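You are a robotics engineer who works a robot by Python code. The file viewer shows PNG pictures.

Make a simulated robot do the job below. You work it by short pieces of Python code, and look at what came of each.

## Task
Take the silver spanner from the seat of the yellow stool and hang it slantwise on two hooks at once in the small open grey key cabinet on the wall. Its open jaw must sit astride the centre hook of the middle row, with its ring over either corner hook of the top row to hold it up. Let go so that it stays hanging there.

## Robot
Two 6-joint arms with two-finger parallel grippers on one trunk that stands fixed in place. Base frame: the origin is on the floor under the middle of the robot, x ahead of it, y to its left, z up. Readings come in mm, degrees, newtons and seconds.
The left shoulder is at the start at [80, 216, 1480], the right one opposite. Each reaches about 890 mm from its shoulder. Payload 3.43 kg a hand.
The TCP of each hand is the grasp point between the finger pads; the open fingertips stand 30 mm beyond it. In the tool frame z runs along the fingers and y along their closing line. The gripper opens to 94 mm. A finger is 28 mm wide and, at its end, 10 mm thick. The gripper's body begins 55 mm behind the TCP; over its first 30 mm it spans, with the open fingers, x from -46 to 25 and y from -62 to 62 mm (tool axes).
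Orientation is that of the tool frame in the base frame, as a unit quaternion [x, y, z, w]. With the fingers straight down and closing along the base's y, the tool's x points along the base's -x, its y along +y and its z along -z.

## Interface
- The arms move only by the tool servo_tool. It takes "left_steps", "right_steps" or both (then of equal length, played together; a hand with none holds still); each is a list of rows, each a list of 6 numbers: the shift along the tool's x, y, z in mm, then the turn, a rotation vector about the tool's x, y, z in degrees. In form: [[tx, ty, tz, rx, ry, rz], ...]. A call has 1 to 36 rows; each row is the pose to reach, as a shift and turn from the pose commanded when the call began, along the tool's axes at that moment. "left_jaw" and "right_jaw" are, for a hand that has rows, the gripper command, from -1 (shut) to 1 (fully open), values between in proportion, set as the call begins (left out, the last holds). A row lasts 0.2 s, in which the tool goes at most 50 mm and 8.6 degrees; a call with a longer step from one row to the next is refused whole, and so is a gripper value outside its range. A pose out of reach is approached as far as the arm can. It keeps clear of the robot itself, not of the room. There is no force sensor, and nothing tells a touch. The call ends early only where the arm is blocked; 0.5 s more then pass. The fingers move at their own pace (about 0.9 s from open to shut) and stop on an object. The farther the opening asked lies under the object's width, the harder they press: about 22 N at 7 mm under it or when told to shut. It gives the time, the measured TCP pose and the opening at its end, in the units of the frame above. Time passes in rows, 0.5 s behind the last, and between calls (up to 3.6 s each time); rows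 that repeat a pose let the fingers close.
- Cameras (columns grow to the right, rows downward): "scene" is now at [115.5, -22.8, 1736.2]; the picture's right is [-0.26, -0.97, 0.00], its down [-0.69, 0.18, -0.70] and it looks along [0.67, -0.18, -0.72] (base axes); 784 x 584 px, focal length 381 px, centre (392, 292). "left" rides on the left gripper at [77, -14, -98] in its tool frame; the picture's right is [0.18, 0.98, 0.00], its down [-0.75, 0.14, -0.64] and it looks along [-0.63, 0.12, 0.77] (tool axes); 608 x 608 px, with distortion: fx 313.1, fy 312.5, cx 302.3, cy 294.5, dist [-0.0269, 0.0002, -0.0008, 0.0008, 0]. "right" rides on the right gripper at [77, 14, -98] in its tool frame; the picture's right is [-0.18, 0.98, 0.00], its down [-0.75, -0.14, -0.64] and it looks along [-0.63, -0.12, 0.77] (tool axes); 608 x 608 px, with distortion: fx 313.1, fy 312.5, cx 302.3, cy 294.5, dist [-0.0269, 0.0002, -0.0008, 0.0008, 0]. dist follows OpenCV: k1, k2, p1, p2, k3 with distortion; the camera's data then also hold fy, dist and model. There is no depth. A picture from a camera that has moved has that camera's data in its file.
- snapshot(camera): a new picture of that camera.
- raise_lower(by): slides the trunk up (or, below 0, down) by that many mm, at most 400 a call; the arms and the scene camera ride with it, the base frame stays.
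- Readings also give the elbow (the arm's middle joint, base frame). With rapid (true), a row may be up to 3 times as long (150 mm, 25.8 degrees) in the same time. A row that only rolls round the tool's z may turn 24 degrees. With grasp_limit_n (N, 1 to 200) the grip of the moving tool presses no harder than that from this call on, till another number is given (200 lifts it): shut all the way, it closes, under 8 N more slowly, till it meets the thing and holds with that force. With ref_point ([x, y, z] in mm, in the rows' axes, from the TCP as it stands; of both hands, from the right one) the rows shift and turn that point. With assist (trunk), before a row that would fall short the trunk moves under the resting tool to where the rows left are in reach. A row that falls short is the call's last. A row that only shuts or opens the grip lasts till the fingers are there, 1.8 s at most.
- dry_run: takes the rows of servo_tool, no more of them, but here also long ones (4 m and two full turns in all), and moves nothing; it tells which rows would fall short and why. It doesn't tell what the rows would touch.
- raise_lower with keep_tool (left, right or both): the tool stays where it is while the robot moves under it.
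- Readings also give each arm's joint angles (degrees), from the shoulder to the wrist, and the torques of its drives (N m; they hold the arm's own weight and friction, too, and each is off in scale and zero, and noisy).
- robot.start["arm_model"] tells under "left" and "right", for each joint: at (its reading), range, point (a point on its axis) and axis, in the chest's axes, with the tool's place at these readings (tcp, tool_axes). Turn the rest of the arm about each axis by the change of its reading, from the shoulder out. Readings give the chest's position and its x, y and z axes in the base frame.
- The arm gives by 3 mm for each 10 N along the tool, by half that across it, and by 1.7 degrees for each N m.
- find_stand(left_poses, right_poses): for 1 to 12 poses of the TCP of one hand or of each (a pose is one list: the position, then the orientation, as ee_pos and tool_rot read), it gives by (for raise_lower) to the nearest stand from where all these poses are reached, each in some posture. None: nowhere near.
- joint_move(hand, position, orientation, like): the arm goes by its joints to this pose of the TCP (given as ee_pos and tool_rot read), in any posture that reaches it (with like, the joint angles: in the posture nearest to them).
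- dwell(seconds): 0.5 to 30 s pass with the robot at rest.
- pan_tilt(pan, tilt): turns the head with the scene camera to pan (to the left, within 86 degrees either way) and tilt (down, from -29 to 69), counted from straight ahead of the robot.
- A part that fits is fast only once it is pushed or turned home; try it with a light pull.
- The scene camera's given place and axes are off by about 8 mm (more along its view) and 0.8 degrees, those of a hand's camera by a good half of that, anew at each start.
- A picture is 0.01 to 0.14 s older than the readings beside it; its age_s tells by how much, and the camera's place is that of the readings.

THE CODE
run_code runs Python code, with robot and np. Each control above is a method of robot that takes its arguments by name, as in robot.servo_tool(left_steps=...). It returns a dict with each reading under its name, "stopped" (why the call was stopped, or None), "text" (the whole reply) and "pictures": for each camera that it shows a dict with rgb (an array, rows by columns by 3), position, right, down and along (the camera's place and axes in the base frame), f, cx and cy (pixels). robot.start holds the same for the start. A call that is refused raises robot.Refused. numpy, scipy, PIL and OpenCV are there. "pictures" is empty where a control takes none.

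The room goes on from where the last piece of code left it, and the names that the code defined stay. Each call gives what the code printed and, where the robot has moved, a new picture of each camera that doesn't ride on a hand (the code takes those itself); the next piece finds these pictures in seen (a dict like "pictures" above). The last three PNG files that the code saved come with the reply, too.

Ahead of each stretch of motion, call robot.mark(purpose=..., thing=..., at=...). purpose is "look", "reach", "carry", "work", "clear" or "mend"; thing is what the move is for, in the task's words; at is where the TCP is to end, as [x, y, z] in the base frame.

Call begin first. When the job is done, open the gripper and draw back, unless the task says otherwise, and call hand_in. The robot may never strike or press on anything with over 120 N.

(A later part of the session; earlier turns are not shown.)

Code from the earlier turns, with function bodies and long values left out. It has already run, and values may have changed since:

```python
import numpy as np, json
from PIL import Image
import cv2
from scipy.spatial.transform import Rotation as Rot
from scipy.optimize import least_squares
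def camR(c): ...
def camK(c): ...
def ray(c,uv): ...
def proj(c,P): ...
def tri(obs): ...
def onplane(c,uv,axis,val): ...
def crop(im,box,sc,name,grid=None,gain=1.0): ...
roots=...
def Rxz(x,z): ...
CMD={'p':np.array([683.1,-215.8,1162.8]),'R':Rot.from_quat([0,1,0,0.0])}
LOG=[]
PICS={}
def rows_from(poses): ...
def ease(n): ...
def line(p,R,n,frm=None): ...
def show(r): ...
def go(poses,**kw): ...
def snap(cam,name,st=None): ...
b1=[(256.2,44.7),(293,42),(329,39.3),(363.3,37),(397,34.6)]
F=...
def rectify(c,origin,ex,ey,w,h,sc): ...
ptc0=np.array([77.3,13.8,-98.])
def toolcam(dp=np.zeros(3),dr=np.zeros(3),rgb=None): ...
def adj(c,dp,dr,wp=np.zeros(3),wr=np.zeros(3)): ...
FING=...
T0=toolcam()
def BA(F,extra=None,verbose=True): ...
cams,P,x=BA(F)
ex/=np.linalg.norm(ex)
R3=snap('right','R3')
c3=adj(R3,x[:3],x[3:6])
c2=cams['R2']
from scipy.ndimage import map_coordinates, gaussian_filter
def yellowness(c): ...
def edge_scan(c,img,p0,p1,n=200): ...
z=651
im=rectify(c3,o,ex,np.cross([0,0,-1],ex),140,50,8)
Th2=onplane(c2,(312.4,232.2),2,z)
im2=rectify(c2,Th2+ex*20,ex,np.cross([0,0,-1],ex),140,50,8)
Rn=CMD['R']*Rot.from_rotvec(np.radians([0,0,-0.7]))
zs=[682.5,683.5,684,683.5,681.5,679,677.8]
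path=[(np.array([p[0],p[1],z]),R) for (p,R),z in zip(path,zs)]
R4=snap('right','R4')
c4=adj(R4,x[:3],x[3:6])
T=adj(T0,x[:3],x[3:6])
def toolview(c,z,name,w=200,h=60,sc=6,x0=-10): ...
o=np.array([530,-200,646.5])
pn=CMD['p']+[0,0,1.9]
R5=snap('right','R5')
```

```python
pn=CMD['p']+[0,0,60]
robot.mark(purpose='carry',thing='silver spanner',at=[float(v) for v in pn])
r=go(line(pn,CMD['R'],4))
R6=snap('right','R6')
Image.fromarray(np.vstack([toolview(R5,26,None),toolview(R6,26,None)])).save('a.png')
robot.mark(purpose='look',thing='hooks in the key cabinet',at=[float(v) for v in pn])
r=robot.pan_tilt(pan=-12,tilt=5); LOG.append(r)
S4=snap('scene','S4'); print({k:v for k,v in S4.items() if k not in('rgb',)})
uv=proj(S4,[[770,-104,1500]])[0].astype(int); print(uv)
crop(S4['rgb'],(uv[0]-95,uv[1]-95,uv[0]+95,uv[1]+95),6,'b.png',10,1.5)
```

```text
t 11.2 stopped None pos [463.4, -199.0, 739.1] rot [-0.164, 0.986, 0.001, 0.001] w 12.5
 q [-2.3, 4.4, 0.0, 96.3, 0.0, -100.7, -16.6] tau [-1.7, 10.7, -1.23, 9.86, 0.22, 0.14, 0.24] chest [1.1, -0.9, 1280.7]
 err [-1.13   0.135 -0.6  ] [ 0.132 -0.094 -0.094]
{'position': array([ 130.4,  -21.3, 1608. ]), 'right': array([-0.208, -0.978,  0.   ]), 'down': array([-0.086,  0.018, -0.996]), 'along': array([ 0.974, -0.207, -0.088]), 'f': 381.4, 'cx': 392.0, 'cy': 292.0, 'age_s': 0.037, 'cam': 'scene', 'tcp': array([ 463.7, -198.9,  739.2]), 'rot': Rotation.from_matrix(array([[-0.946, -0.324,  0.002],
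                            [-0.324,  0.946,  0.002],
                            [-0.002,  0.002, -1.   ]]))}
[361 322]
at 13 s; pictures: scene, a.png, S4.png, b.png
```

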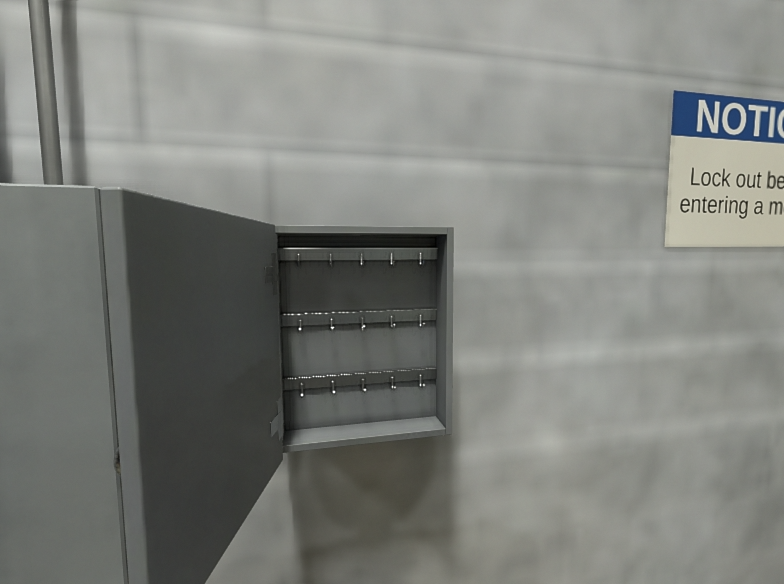

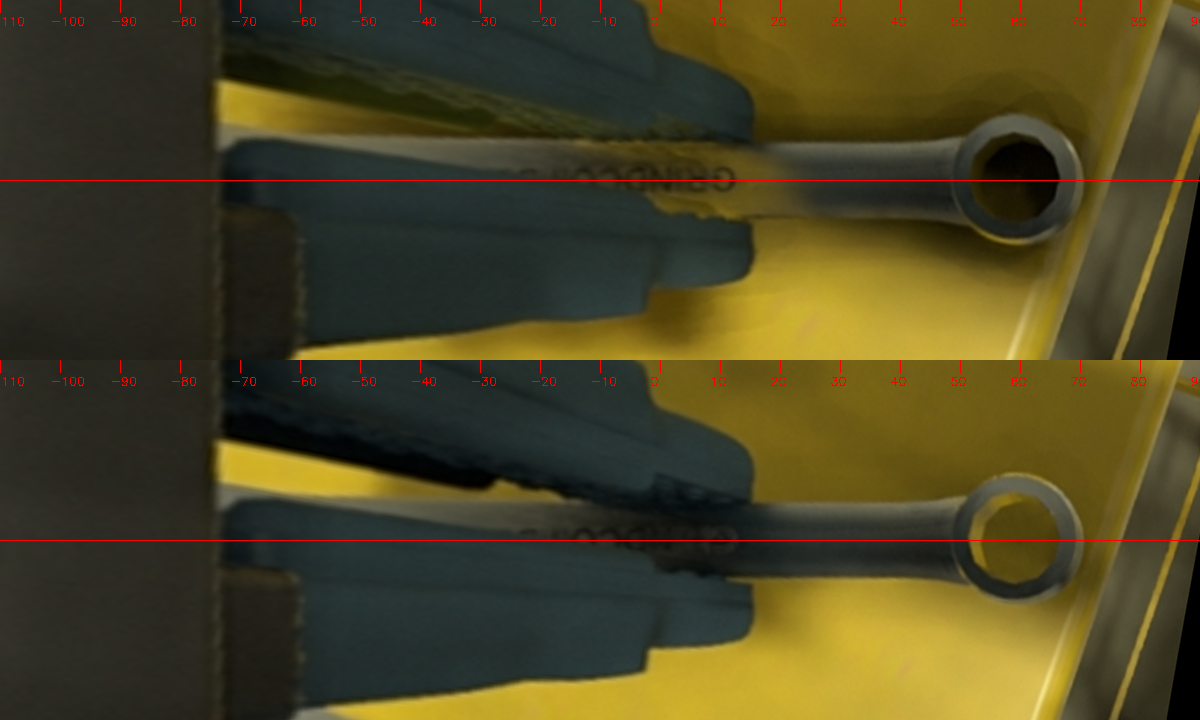

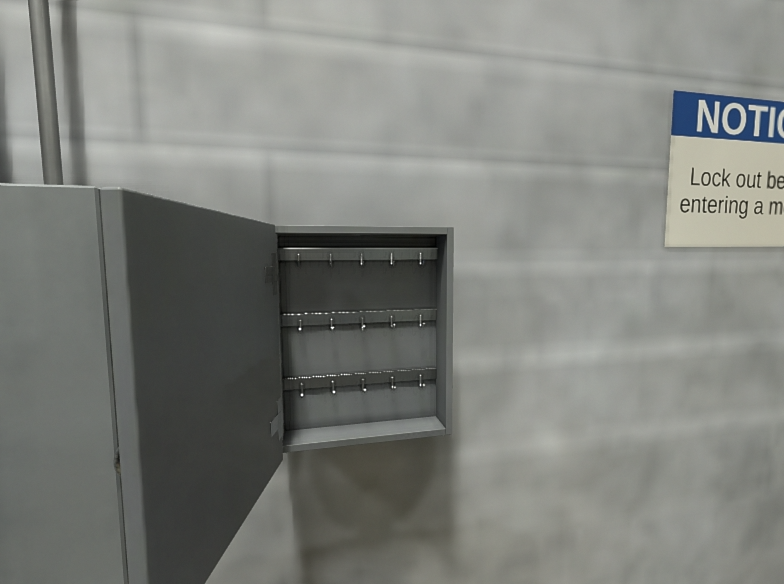

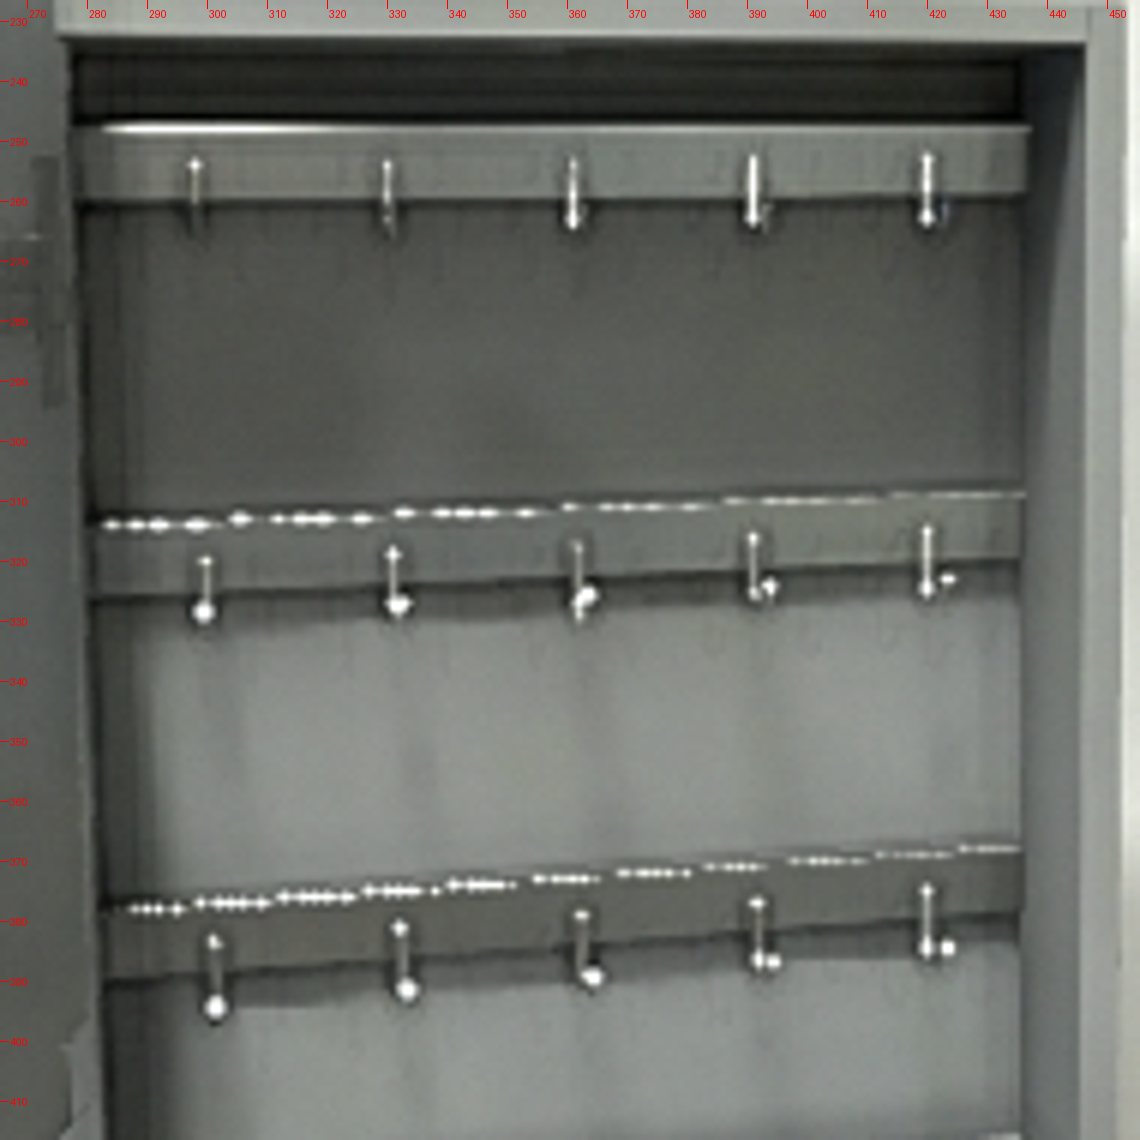

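```python
r4={'t':[(298,253.7),(330,253.7),(361,253.5),(391,253),(420,252.8)],'m':[(299.7,319.9),(331,318.7),(361.8,317.3),(391,316),(420,314.8)],'b':[(301.2,383.3),(332,381),(362.4,379),(391.7,376.8),(420,374.8)]}
FH={}
for k in 'tmb':
    for i in (0,2,3,4):
        FH[f'{k}{i}']=[('S0',roots[k][i]),('S4',r4[k][i])]+([('S1',b1[i])] if k=='b' else [])
FH['b4tip']=[('S0',(399,168.2)),('S1',(400.8,46.5)),('S4',(423.5,384.4))]
FH['b2tip']=[('S0',(344.4,175.6)),('S1',(332,52)),('S4',(364.3,389.2))]
FH['m4tip']=[('S0',(400,107.4)),('S4',(423.4,323))]
FH['m2tip']=[('S0',(338.3,114.3)),('S4',(363.4,325.6))]
FH['b4low']=[('S0',(396.5,167)),('S1',(397,47.3)),('S4',(420,384.4))]
FH['m4low']=[('S0',(396.6,107)),('S4',(420,324.4))]
FH['t4low']=[('S0',(397,31.7)),('S4',(420,262.4))]
cams,P,xx=BA({**F,**FH})
c=cams['S4']
print('front corners',[onplane(c,uv,0,739) for uv in [(446.3,233.8),(277,232.7)]])
```

```text
cost 18.028974331234267 right [ 0.691  0.28  -1.356  0.041  0.506 -0.21 ] scene [-2.956  0.031 -4.709 -0.086  0.014  0.383] left [ 0.993  1.575  0.851 -0.248  0.165 -0.05 ] 13.366000494192816
three [ 603.565 -150.462  653.611] +- [1.4 1.1 2.3] []
one [ 598.872 -152.341  652.485] +- [1.4 1.1 2.3] []
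tipL [ 642.778 -140.441  652.062] +- [1.5 1.2 2.2] []
tipS [ 634.252 -127.48   652.05 ] +- [1.5 1.2 2.2] []
ring [ 487.427 -188.767  655.752] +- [0.9 1.1 3.7] []
t0 [ 778.931    2.217 1615.983] +- [6.6 2.7 2.3] []
t2 [ 780.423 -103.026 1615.877] +- [6.7 2.8 2.3] []
t3 [ 775.367 -154.987 1616.439] +- [6.7 3.  2.3] []
t4 [ 773.459 -206.332 1616.556] +- [6.7 3.3 2.3] []
m0 [ 782.219    2.506 1504.79 ] +- [7.2 2.5 2.8] []
m2 [ 783.407 -102.971 1504.882] +- [7.3 2.7 2.8] []
m3 [ 780.588 -154.885 1505.581] +- [7.3 2.9 2.8] []
m4 [ 778.821 -207.215 1506.006] +- [7.4 3.2 2.8] []
b0 [ 781.408    2.988 1395.245] +- [5.5 2.3 2.5] []
b2 [ 776.265 -102.163 1396.519] +- [5.5 2.4 2.5] []
b3 [ 779.572 -154.82  1395.561] +- [5.6 2.5 2.5] []
b4 [ 782.4   -208.526 1394.787] +- [5.6 2.7 2.6] []
b4tip [ 757.485 -207.572 1384.658] +- [5.4 2.7 2.6] []
b2tip [ 759.049 -102.58  1384.097] +- [5.4 2.3 2.6] []
m4tip [ 758.53  -208.043 1494.463] +- [7.1 3.2 2.8] []
m2tip [ 756.676 -102.464 1494.858] +- [6.9 2.6 2.8] []
b4low [ 770.5   -205.448 1380.742] +- [5.6 2.7 2.6] []
m4low [ 776.288 -207.083 1488.997] +- [7.4 3.2 2.9] []
t4low [ 771.663 -205.864 1599.79 ] +- [6.8 3.3 2.4] []
front corners [array([ 739.   , -241.92 , 1647.657]), array([ 739.   ,   31.076, 1647.606])]
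at 13 s; pictures: none, as the robot has not moved
```

```python
Rh=Rxz([0,-105.2,110.2],[1,0,0])
ringT=np.array([59.7,-0.3,27.5])
pre=np.array([702,-208,1603.])-Rh.apply(ringT); print(pre)
def Rpr(pitch,roll): return Rot.from_rotvec([0,-np.radians(pitch),0])*Rot.from_quat([0,1,0,0])*Rot.from_rotvec([0,0,np.radians(roll)])
roll0=np.degrees((Rpr(0,0).inv()*CMD['R']).as_rotvec())[2]; roll1=np.degrees((Rpr(90,0).inv()*Rh).as_rotvec())[2]; print(roll0,roll1)
w0=CMD['p']-CMD['R'].apply([0,0,205]); w1=pre-Rh.apply([0,0,205])
n=27; v=np.minimum(1,np.minimum(np.arange(1,n+1)/4.5,np.arange(n,0,-1)/6)); U=np.cumsum(v)/v.sum()
path=[]
for u in U:
    R=Rpr(90*u,roll0+(roll1-roll0)*u); w=w0+(w1-w0)*u+np.array([-25,0,0])*np.sin(np.pi*u)
    path.append((w+R.apply([0,0,205]),R))
pp=np.array([p for p,_ in path]); print('max step',np.linalg.norm(np.diff(pp,axis=0),axis=1).max(), max(np.degrees((a[1].inv()*b[1]).magnitude()) for a,b in zip(path,path[1:])))
for p,R in path[::2]: print(p,p+R.apply([70,0,30]),p+R.apply([-102,0,30]))
print(robot.dry_run(right_steps=rows_from(path))['text'])
```

```text
[ 674.5   -166.994 1559.61 ]
-18.980573311392906 -136.3297467970897
max step 41.43311777407567 6.507697320229171
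[ 466.96  -198.82   745.738] [ 401.703 -222.909  714.732] [ 563.179 -163.72   717.213]
[ 479.108 -197.249  776.653] [ 419.15  -227.788  740.983] [ 573.26  -152.748  755.228]
[ 499.75  -194.577  831.965] [ 450.881 -235.347  790.136] [ 587.242 -135.169  821.023]
[ 521.56  -191.748  894.239] [ 486.625 -242.06   848.981] [ 598.504 -118.436  891.222]
[ 543.244 -188.919  960.173] [ 523.492 -247.142  915.229] [ 607.32  -104.079  960.946]
[ 564.652 -186.09  1029.542] [ 560.177 -250.337  988.893] [ 615.048  -92.472 1029.538]
[ 585.548 -183.261 1102.055] [ 595.262 -251.449 1069.56 ] [ 623.013  -83.9   1096.782]
[ 605.603 -180.432 1177.361] [ 627.324 -250.352 1156.401] [ 632.332  -78.548 1162.896]
[ 624.396 -177.603 1255.055] [ 655.038 -246.988 1248.225] [ 643.771  -76.498 1228.478]
[ 641.426 -174.774 1334.689] [ 677.279 -241.376 1343.561] [ 657.633  -77.725 1294.405]
[ 656.132 -171.945 1415.775] [ 693.198 -233.605 1440.758] [ 673.689  -82.097 1361.708]
[ 667.066 -169.351 1490.94 ] [ 701.791 -224.72  1530.035] [ 689.693  -88.671 1425.497]
[ 672.541 -167.701 1538.995] [ 704.196 -218.269 1586.333] [ 700.086  -94.017 1467.469]
[ 674.5   -166.994 1559.61 ] [ 704.5   -215.329 1610.243] [ 704.5    -96.562 1485.831]
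every row is in reach
at 13 s; pictures: scene
```

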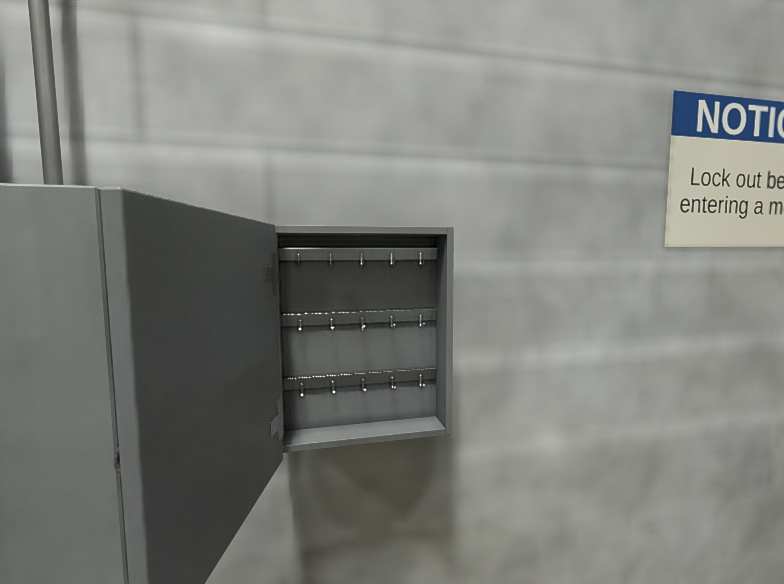

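```python
robot.mark(purpose='carry',thing='silver spanner',at=[float(v) for v in pre])
r=go(path)
R7=snap('right','R7'); S5=snap('scene','S5'); print(R7['position']-R7['rot'].apply(ptc0))
crop(S5['rgb'],(266,227,456,417),6,'b.png',10,1.5)
crop(R7['rgb'],(180,40,400,260),5,'c.png',10,1.5)
Image.fromarray(R7['rgb']).resize((1216,1216),Image.BICUBIC).save('a.png')
```

```text
t 19.1 stopped None pos [673.3, -167.0, 1559.4] rot [0.657, -0.263, 0.656, -0.261] w 12.5
 q [-7.1, 77.9, 0.0, 103.5, -7.1, -91.4, -136.7] tau [-2.21, 21.47, -1.21, 4.42, 0.14, 1.45, 0.25] chest [1.2, -0.9, 1280.7]
 err [-1.2   -0.006 -0.21 ] [-0.158  0.136 -0.12 ]
[ 673.623 -169.076 1558.41 ]
at 19 s; pictures: scene, b.png, c.png, a.png
```

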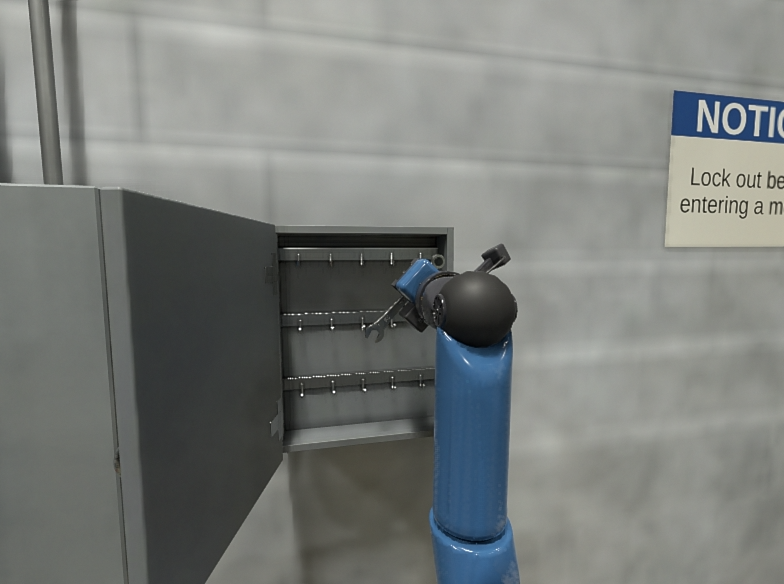

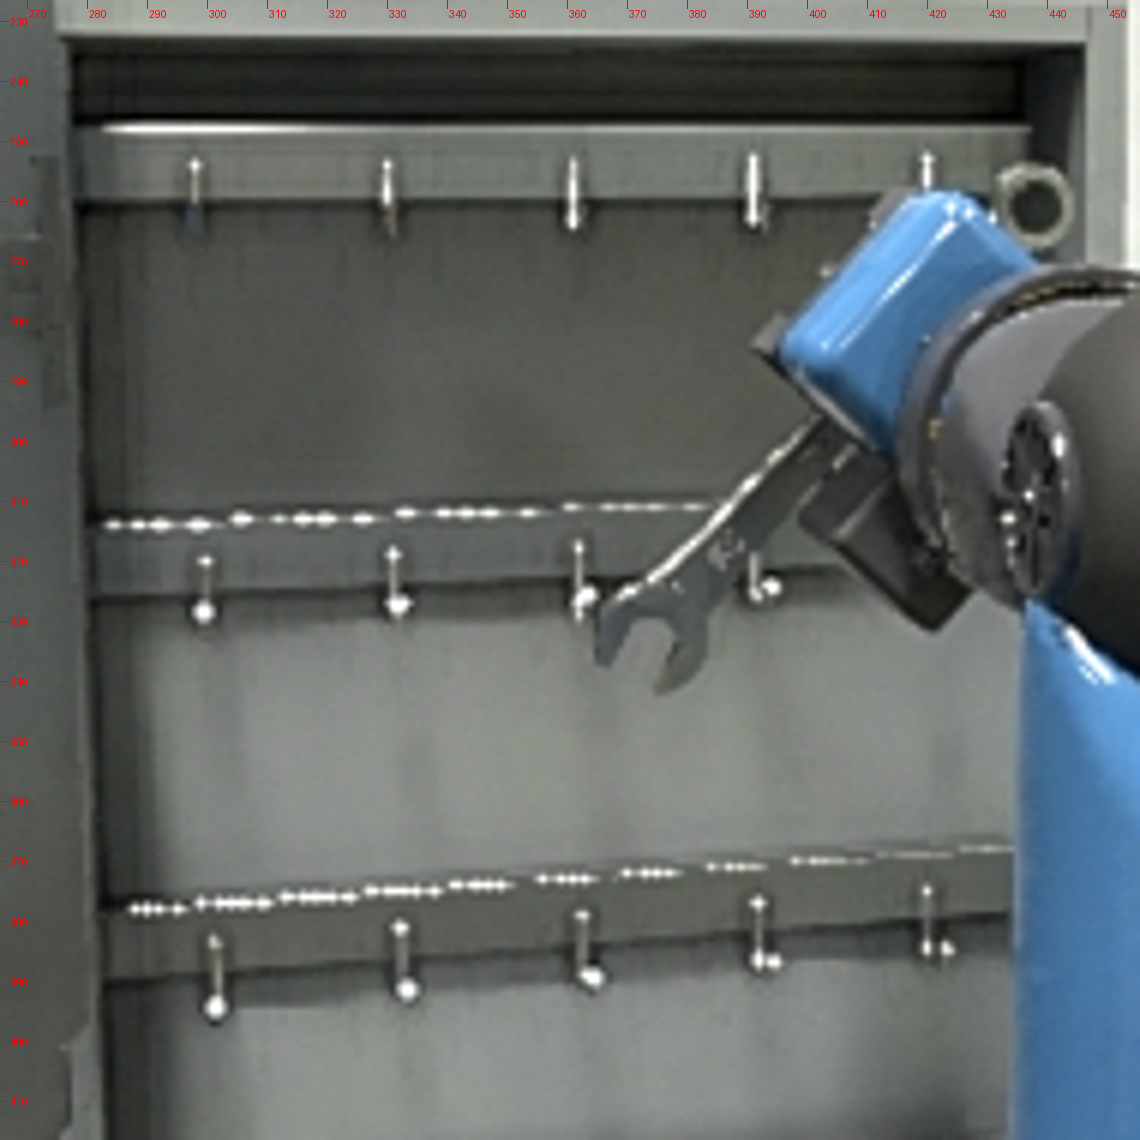

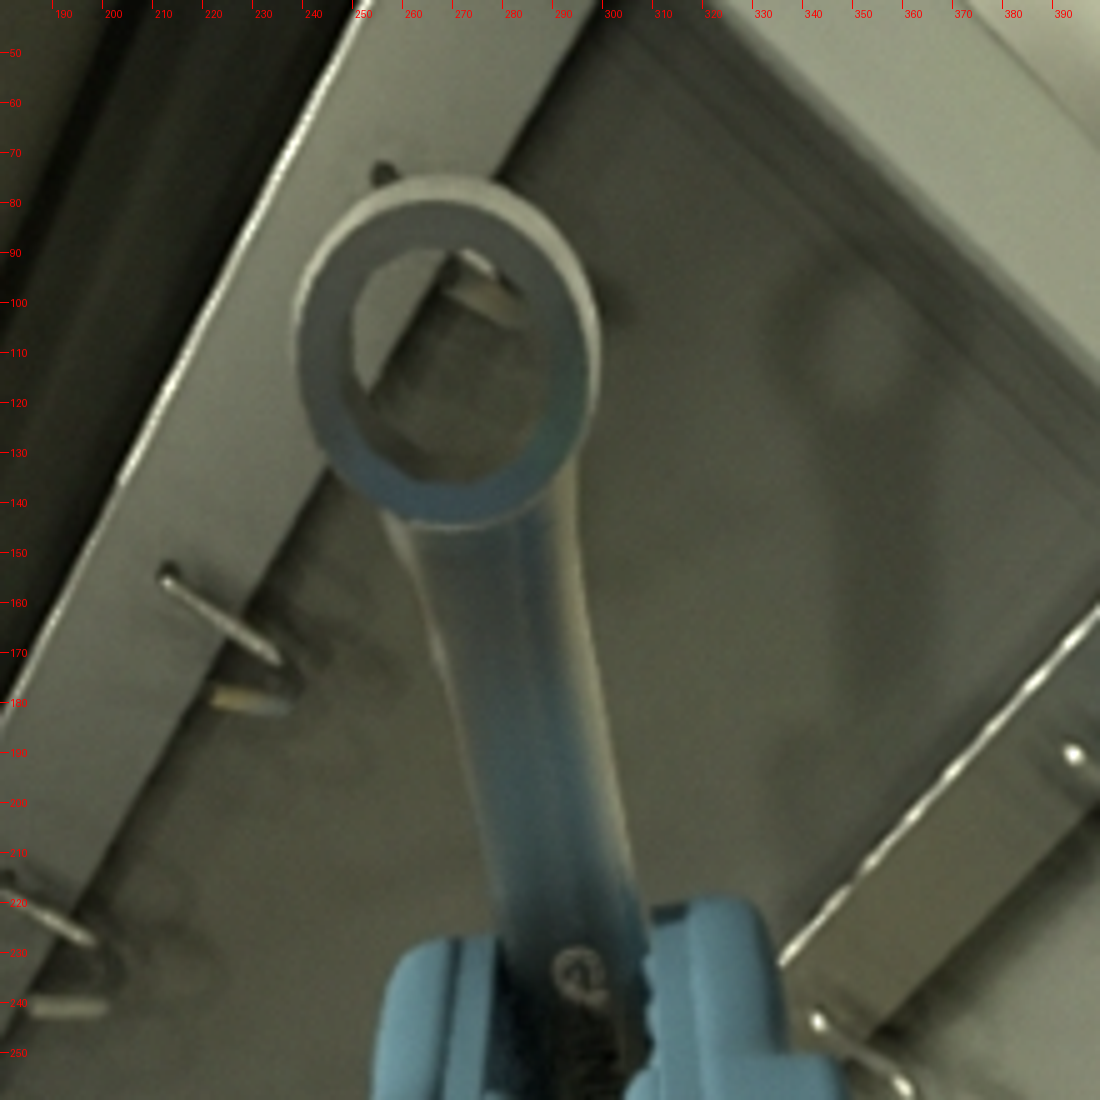

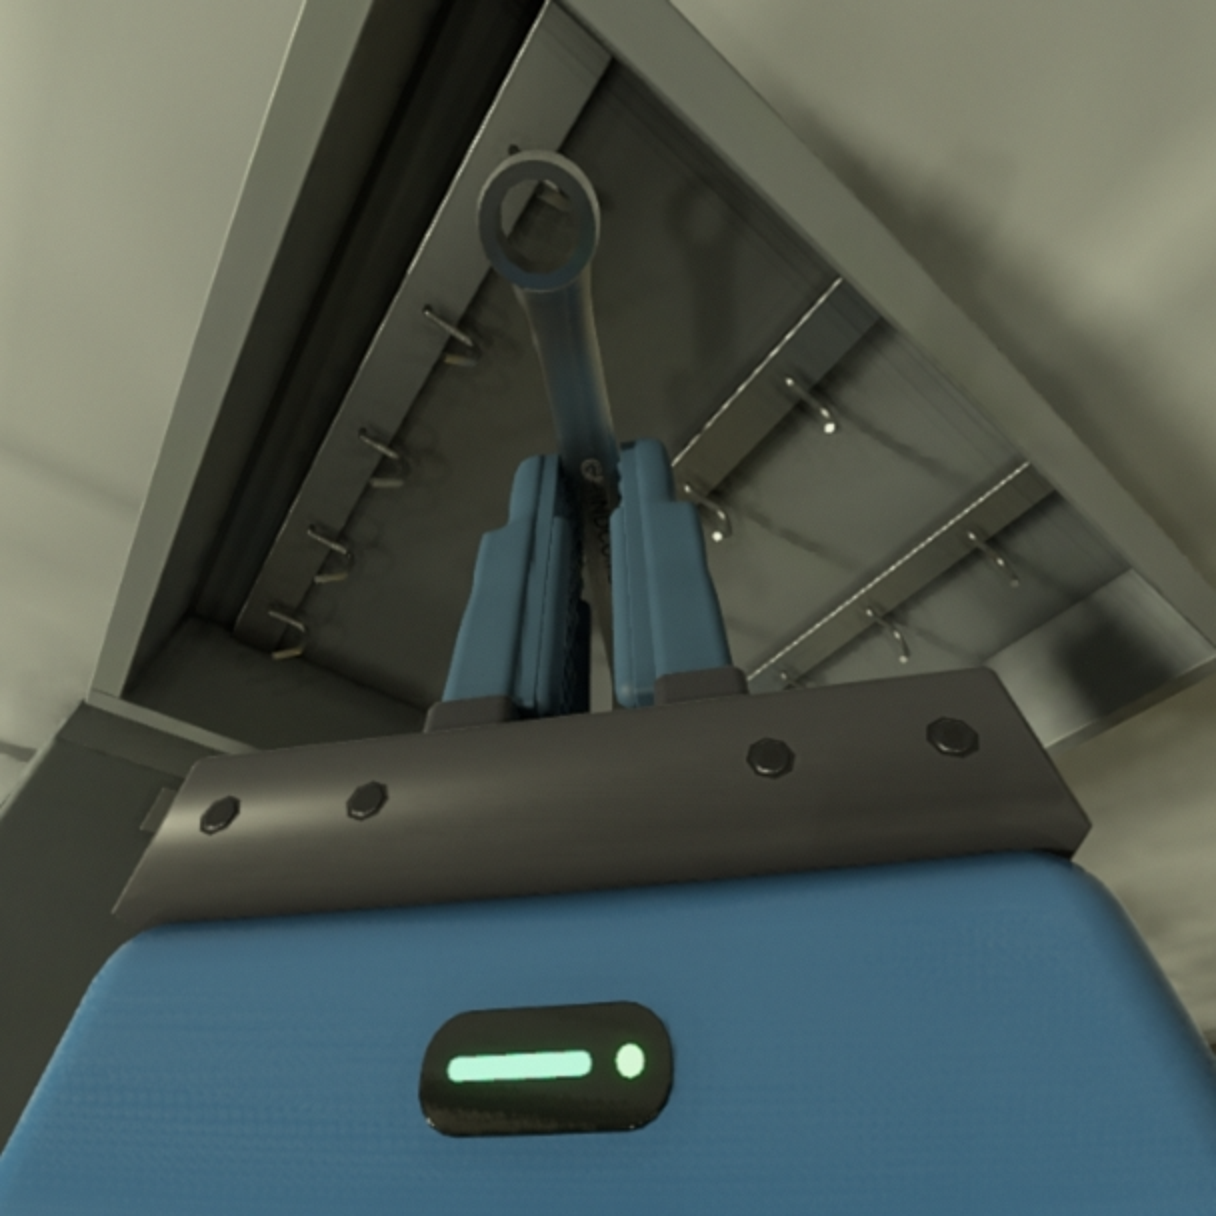

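```python
def avgsnap(cam,name,n=6):
    c=snap(cam,name); a=[c['rgb'].astype(float)]
    for i in range(n-1): a.append(robot.snapshot(camera=cam)['pictures'][cam]['rgb'].astype(float))
    c['rgb']=np.mean(a,0).round().astype(np.uint8); return c
R7=avgsnap('right','R7')
crop(R7['rgb'],(120,200,220,340),8,'a.png',10,2.2)
crop(R7['rgb'],(330,170,440,285),9,'b.png',10,1.6)
crop(R7['rgb'],(380,250,530,350),8,'c.png',10,1.6)
```

```text
at 19 s; pictures: a.png, b.png, c.png
```

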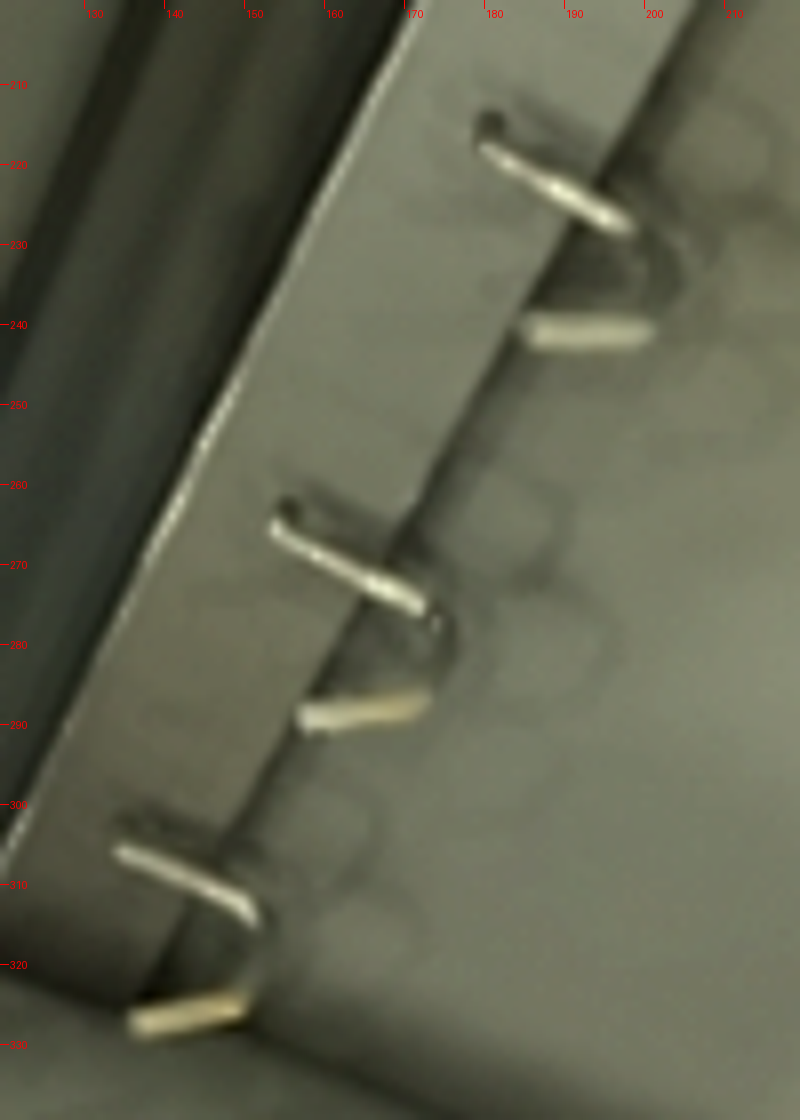

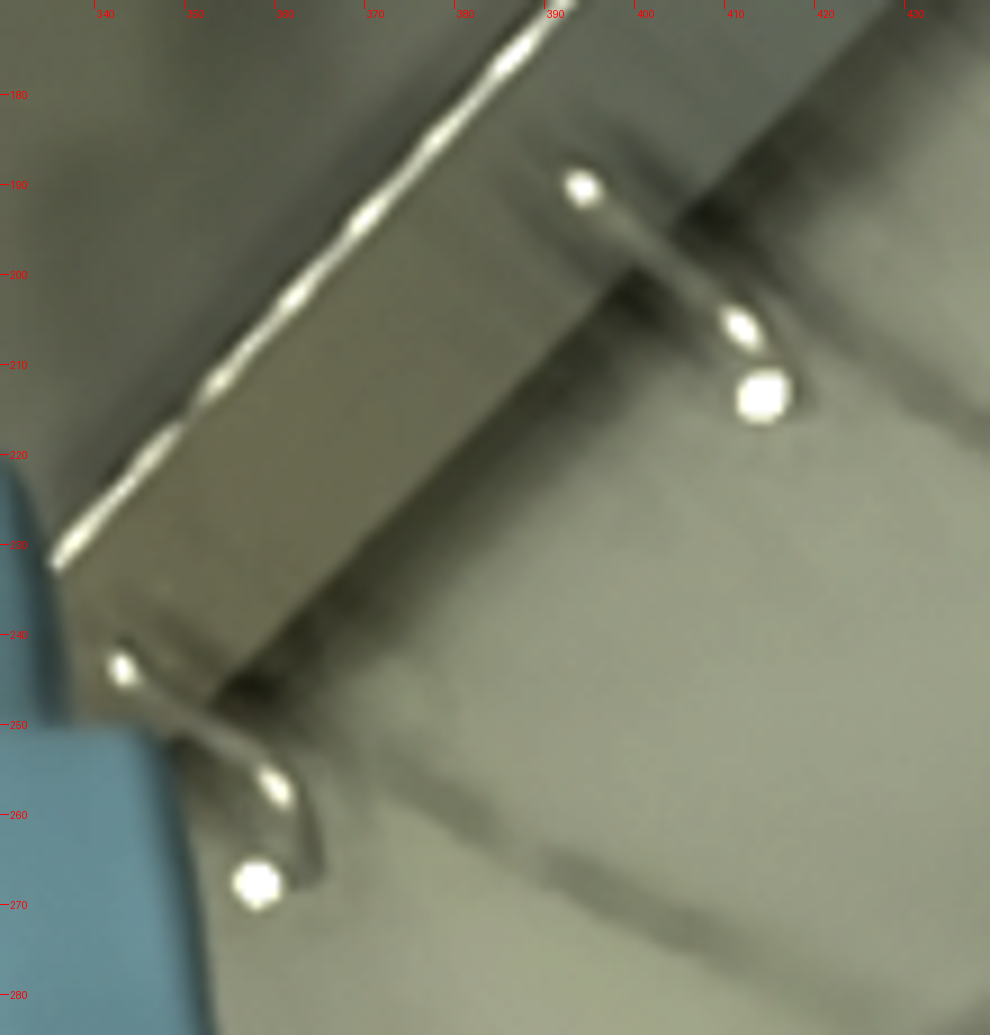

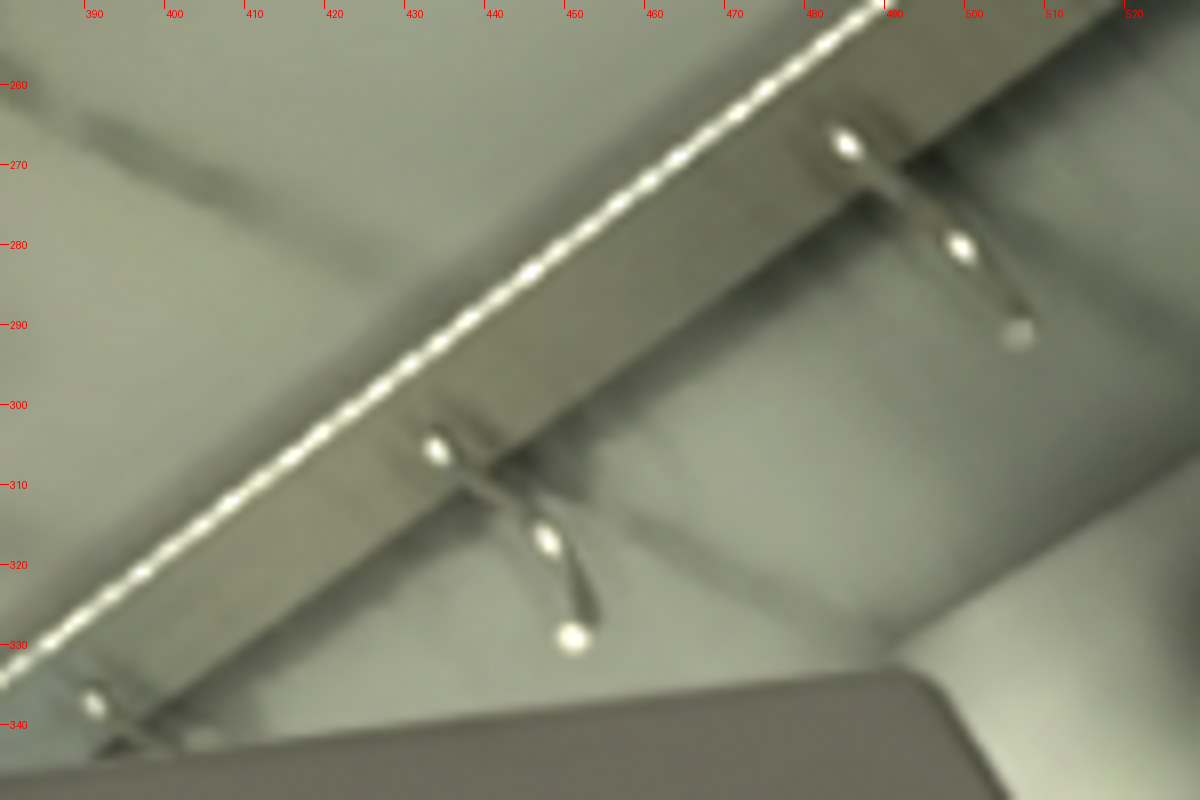

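```python
ROOT={};TIP={}
def add(D,k,n,uv): D.setdefault(k,[]).append((n,uv))
for k in 'tmb':
    for i in range(5):
        add(ROOT,f'{k}{i}','S0',roots[k][i]); add(ROOT,f'{k}{i}','S4',r4[k][i])
        if k=='b': add(ROOT,f'b{i}','S1',b1[i])
for k,uv in dict(t2=(179.8,217.3),t1=(153.7,265),t0=(134,305.5),t3=(212.5,155.3),m4=(394.3,190.3),m3=(343.1,243.7),b4=(485.3,267.3),b3=(434,305.6),b2=(391.3,337.4)).items(): add(ROOT,k,'R7',uv)
for k,uv in dict(m4=(414.3,213.5),m3=(358.1,267.7),b4=(506.6,291),b3=(451.1,329.1),t2=(184.8,241),t1=(156.8,289.2),t0=(135.8,327.4),t3=(222,178.7),t4=(268.5,96.5)).items(): add(TIP,k,'R7',uv)
for k in ('b4','b2','m4','m2'):
    for n,uv in FH[k+'tip']: add(TIP,k,n,uv)
INH={'ring':[('S5',(437.9,260.8))]}   # tool-frame points seen by the scene camera
def gridpt(g,k,off=(0,0)):
    i=int(k[1])-2; j={'t':1,'m':0,'b':-1}[k[0]]
    return g[:3]+Rot.from_rotvec(np.radians([0,0,g[5]])).apply([off[0],-i*g[3],j*g[4]+off[1]])
def BA2(verbose=True):
    names=sorted({n for D in (F,ROOT,TIP) for v in D.values() for n,_ in v}); keys=list(F); N=len(names)
    P0=[tri([(PICS[n],uv) for n,uv in F[k]])[0] for k in keys]
    x0=np.r_[np.zeros(18),13,np.zeros(6*N),np.ravel(P0),780,-103,1505,52.6,110.2,0,-22,-11]
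    ci={'right':0,'scene':6,'left':12}
    def un(x):
        cams={n:adj(PICS[n],x[ci[PICS[n]['cam']]:][:3],x[ci[PICS[n]['cam']]:][3:6],x[19+6*i:][:3],x[19+6*i:][3:6]) for i,n in enumerate(names)}
        return cams,dict(zip(keys,x[19+6*N:-8].reshape(-1,3))),x[-8:]
    def f(x):
        cams,P,g=un(x); res=[x[0:3]/2.5,x[3:6]/.3,x[6:9]/[4,4,7],x[9:12]/.5,x[12:15]/2.5,x[15:18]/.3,[g[5]/1.]]
        res.append((x[19:19+6*N].reshape(-1,6)/[.7,.7,.7,.08,.08,.08]).ravel())
        T=adj(T0,x[:3],x[3:6])
        for w,sx,sy,uv in FING: res.append((proj(T,[sx*x[18],sy*w/2,30])[0]-uv)/.7)
        for k in keys:
            for n,uv in F[k]: res.append((proj(cams[n],P[k])[0]-uv)/.5)
        for D,off in ((ROOT,(0,0)),(TIP,g[6:8])):
            for k,v in D.items():
                for n,uv in v: res.append((proj(cams[n],gridpt(g,k,off))[0]-uv)/(.5 if n[0]=='S' else .7))
        return np.concatenate(res)
    o=least_squares(f,x0,loss='soft_l1',f_scale=2); cams,P,g=un(o.x)
    sd=np.sqrt(np.diag(np.linalg.inv(o.jac.T@o.jac)))
    print('cost',o.cost,len(o.fun),'right',o.x[:6],'scene',o.x[6:12]); print('grid',g,'+-',sd[-8:]); print({k:v for k,v in P.items()})
    for i,n in enumerate(names):
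        if n[0]=='R': print(n,o.x[19+6*i:][:6])
    for nm,D,off in (('root',ROOT,(0,0)),('tip',TIP,g[6:8])):
        for k,v in D.items():
            for n,uv in v:
                e=proj(cams[n],gridpt(g,k,off))[0]-uv
                if np.abs(e).max()>.9: print(nm,k,n,e)
    return cams,g,o.x
cams,g,xx=BA2()
print('t4 tip',gridpt(g,'t4',g[6:]),'m2 tip',gridpt(g,'m2',g[6:]))
def side(c,k,gain=2.2,sc=12):
    o=gridpt(g,k)+[-10,0,-10]
    im=np.clip(rectify(c,o,[1,0,0],[0,0,-1],44,40,sc).astype(float)*gain,0,255).astype(np.uint8)
    for d in range(-30,11,5):
        X=int((d+32)*sc); cv2.line(im,(X,0),(X,8),(255,0,0),1); cv2.putText(im,str(d),(X-10,20),0,0.4,(255,0,0))
    for d in range(-25,6,5):
        Y=int((10-d)*sc); cv2.line(im,(0,Y),(8,Y),(255,0,0),1); cv2.putText(im,str(d),(10,Y+4),0,0.4,(255,0,0))
    return im
c=cams['R7']
Image.fromarray(np.vstack([np.hstack([side(c,'t0'),side(c,'t1')]),np.hstack([side(c,'t2'),side(c,'m3',1.6)])])).save('a.png')
```

```text
cost 34.853202867626436 253 right [-0.017 -0.239 -1.581 -0.172  0.753 -0.127] scene [-6.758  0.306 -3.665 -0.087  0.099  0.294]
grid [ 783.635  -99.843 1504.355   52.751  110.412    0.034  -22.894  -10.908] +- [1.314 0.771 0.769 0.175 0.34  0.228 0.457 0.238]
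{'three': array([ 604.784, -149.325,  652.529]), 'one': array([ 600.087, -151.217,  651.361]), 'tipL': array([ 644.076, -139.212,  651.242]), 'tipS': array([ 635.506, -126.223,  651.249]), 'ring': array([ 487.886, -187.97 ,  656.308])}
R0 [ 0.037 -0.095 -0.062 -0.014 -0.004 -0.001]
R1 [-0.234  0.717  0.096  0.066  0.021  0.006]
R2 [ 0.061 -0.679 -0.042 -0.036 -0.    -0.014]
R7 [-0.216 -0.184 -0.012 -0.004  0.043  0.009]
tip t3 R7 [-1.065 -0.503]
tip t4 R7 [ 0.642 -1.6  ]
t4 tip [ 760.804 -205.36  1603.859] m2 tip [ 760.741  -99.857 1493.447]
at 19 s; pictures: a.png
```

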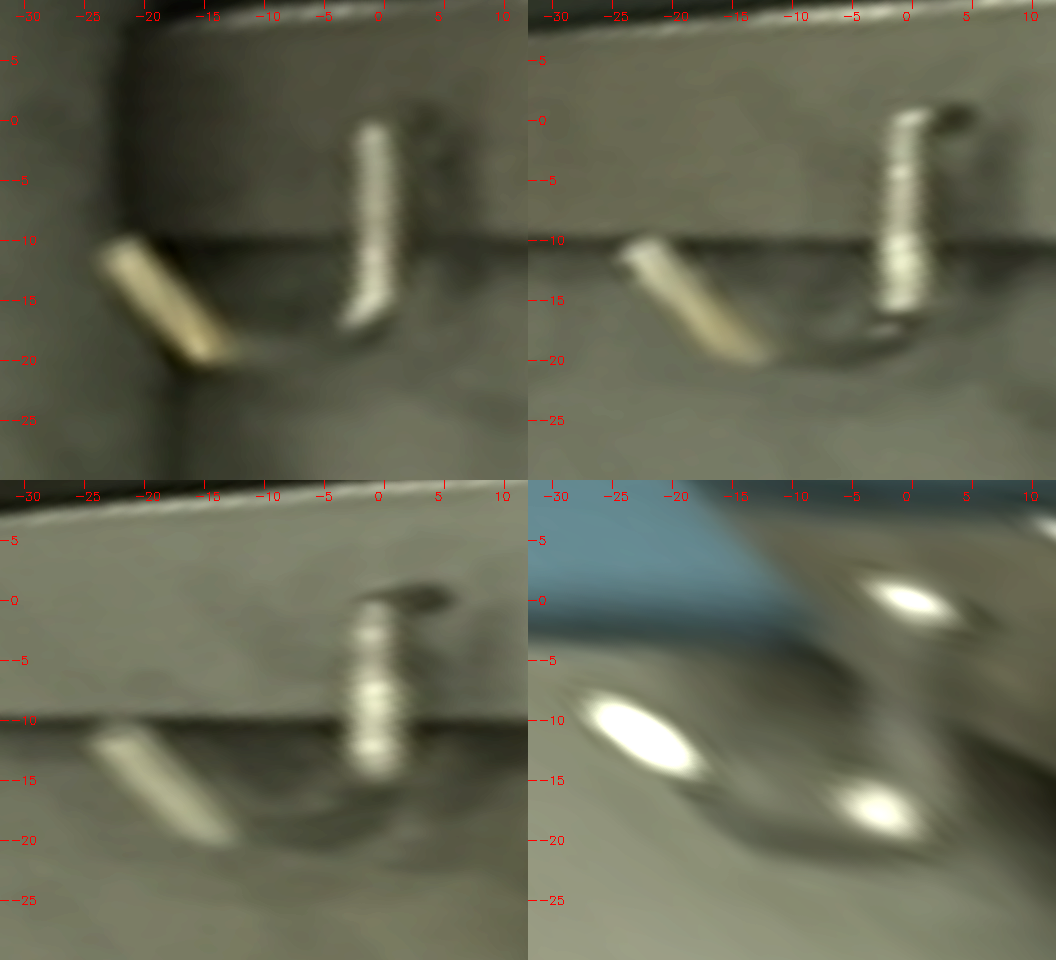

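```python
S5=avgsnap('scene','S5')
T=adj(T0,xx[:3],xx[3:6])
Image.fromarray(np.vstack([np.clip(toolview(c_,24,None,w=60,h=30,sc=16,x0=50)*1.5,0,255).astype(np.uint8) for c_ in (R6,R7)])).save('a.png')
# tool pose consistent with the fitted hand camera
def toolpose(cfit):
    Rt=Rot.from_matrix(camR(cfit)@camR(T).T); return np.array(cfit['position'])-Rt.apply(T['position']),Rt
pt,Rt=toolpose(cams['R7']); print(pt,np.degrees((Rt*CMD['R'].inv()).as_rotvec()),CMD['p'])
cS=adj(S5,xx[6:9],xx[9:12])
def toolview_from(c,pt,Rt,z,w=200,h=60,sc=6,x0=-10,gain=1.5):
    im=np.clip(rectify(c,pt+Rt.apply([x0,0,z]),Rt.apply([1,0,0]),Rt.apply([0,1,0]),w,h,sc)*gain,0,255).astype(np.uint8)
    for d in range(int(x0-w/2),int(x0+w/2)+1,10):
        X=int((d-x0+w/2)*sc); cv2.line(im,(X,0),(X,12),(255,0,0),1); cv2.putText(im,str(d),(X-10,25),0,0.4,(255,0,0))
    cv2.line(im,(0,int(h*sc/2)),(int(w*sc),int(h*sc/2)),(255,0,0),1); return im
a=toolview_from(cS,pt,Rt,25,x0=-20)
c3=adj(R3,xx[:3],xx[3:6])
b=toolview(R3,25,None,x0=-20+87.5+1.8-0.3)
Image.fromarray(np.vstack([a,b,toolview(R4,25,None,x0=-18)])).save('b.png')
```

```text
[ 673.335 -169.123 1558.433] [-0.161  0.112 -0.039] [ 674.5   -166.994 1559.61 ]
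at 19 s; pictures: S5.png, a.png, b.png
```

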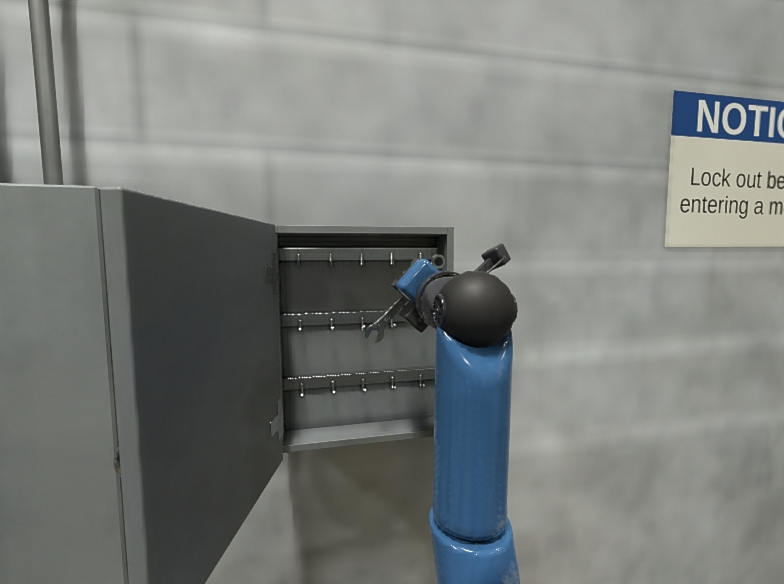

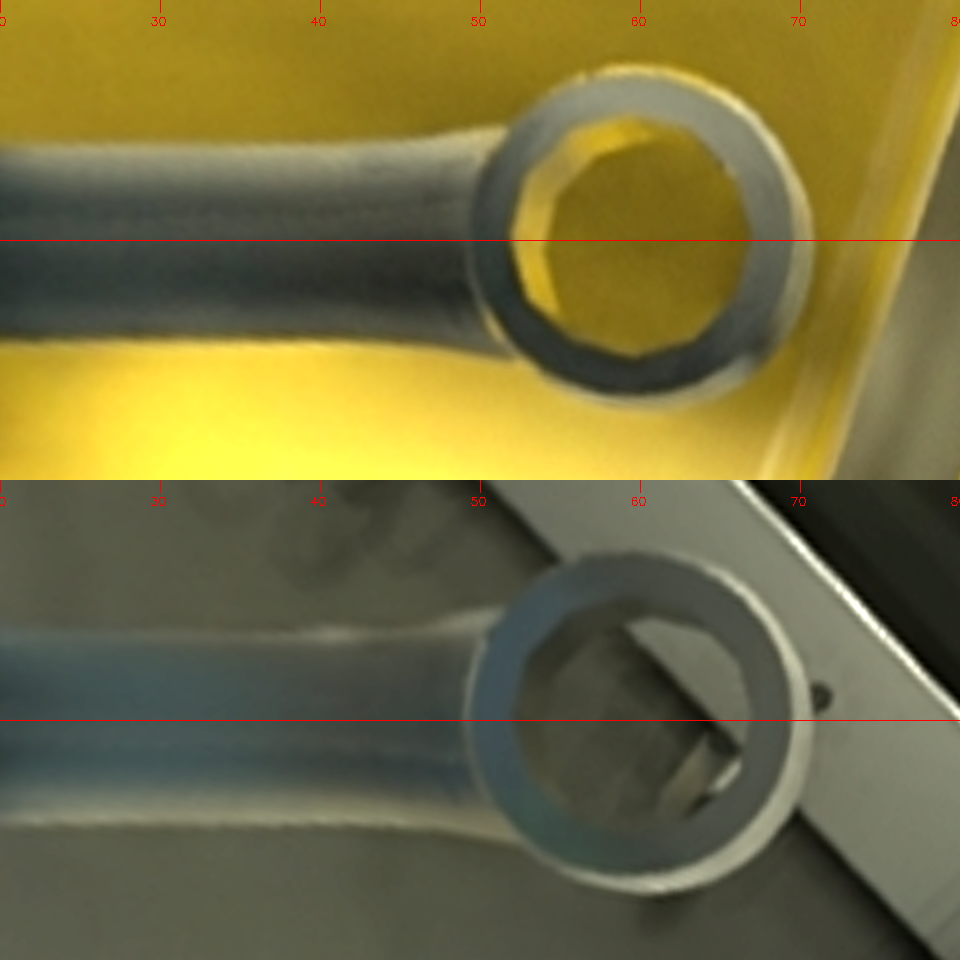

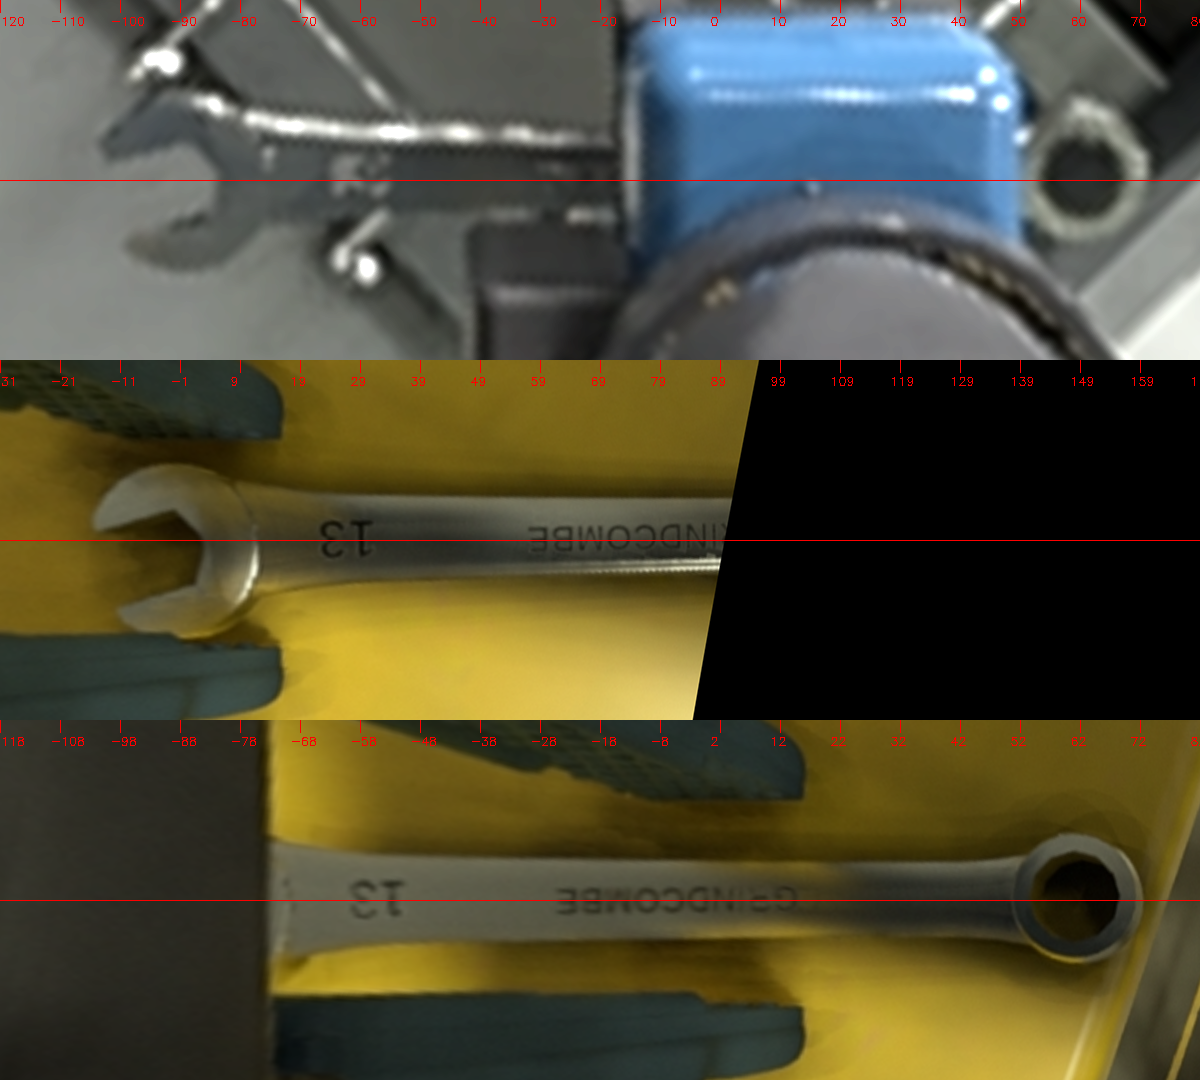

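```python
tipT=gridpt(g,'t4',g[6:]); tipM=gridpt(g,'m2',g[6:])
ringT=np.array([60.0,0.1,26.0])
def hangR(L):
    d=tipT-tipM; d[0]=0
    R=Rxz(d,[1,0,0]); a=np.arctan2(L-0.1,152.7)
    return R*Rot.from_rotvec([0,0,a])
Rw=hangR(3.8); print('centre hook in tool',Rw.inv().apply(tipM-tipT)+ringT)
offp=pt-CMD['p']; offR=Rt*CMD['R'].inv()
def cmd_for(ring,R):
    return np.array(ring)-R.apply(ringT)-offp, offR.inv()*R
pn,Rn=cmd_for(tipT+[-11,0,-1.5],Rw); print(pn,pn-CMD['p'])
path=line(pn,Rn,6)
print(robot.dry_run(right_steps=rows_from(path))['text'])
robot.mark(purpose='carry',thing='silver spanner',at=[float(v) for v in pn])
r=go(path)
R8=avgsnap('right','R8'); S6=avgsnap('scene','S6'); print(R8['position']-R8['rot'].apply(ptc0))
crop(S6['rgb'],(330,240,450,360),9,'b.png',10,1.5)
crop(R8['rgb'],(215,50,325,160),10,'c.png',10,1.8)
Image.fromarray(np.clip(R8['rgb'][:400]*1.5,0,255).astype(np.uint8)).resize((1216,800),Image.BICUBIC).save('a.png')
```

```text
centre hook in tool [-92.67    3.799  25.937]
[ 724.969 -160.67  1561.244] [50.469  6.324  1.634]
every row is in reach
t 20.7 stopped None pos [723.9, -160.0, 1561.1] rot [0.651, -0.272, 0.654, -0.273] w 12.5
 q [-7.3, 79.4, 0.0, 93.0, -7.4, -82.2, -133.7] tau [-1.59, 22.57, -1.34, 5.44, 0.27, 1.54, 0.23] chest [1.1, -0.8, 1280.7]
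 err [-1.069  0.67  -0.144] [ 0.086 -0.143 -0.057]
[ 723.119 -160.755 1561.212]
at 21 s; pictures: scene, b.png, c.png, a.png
```

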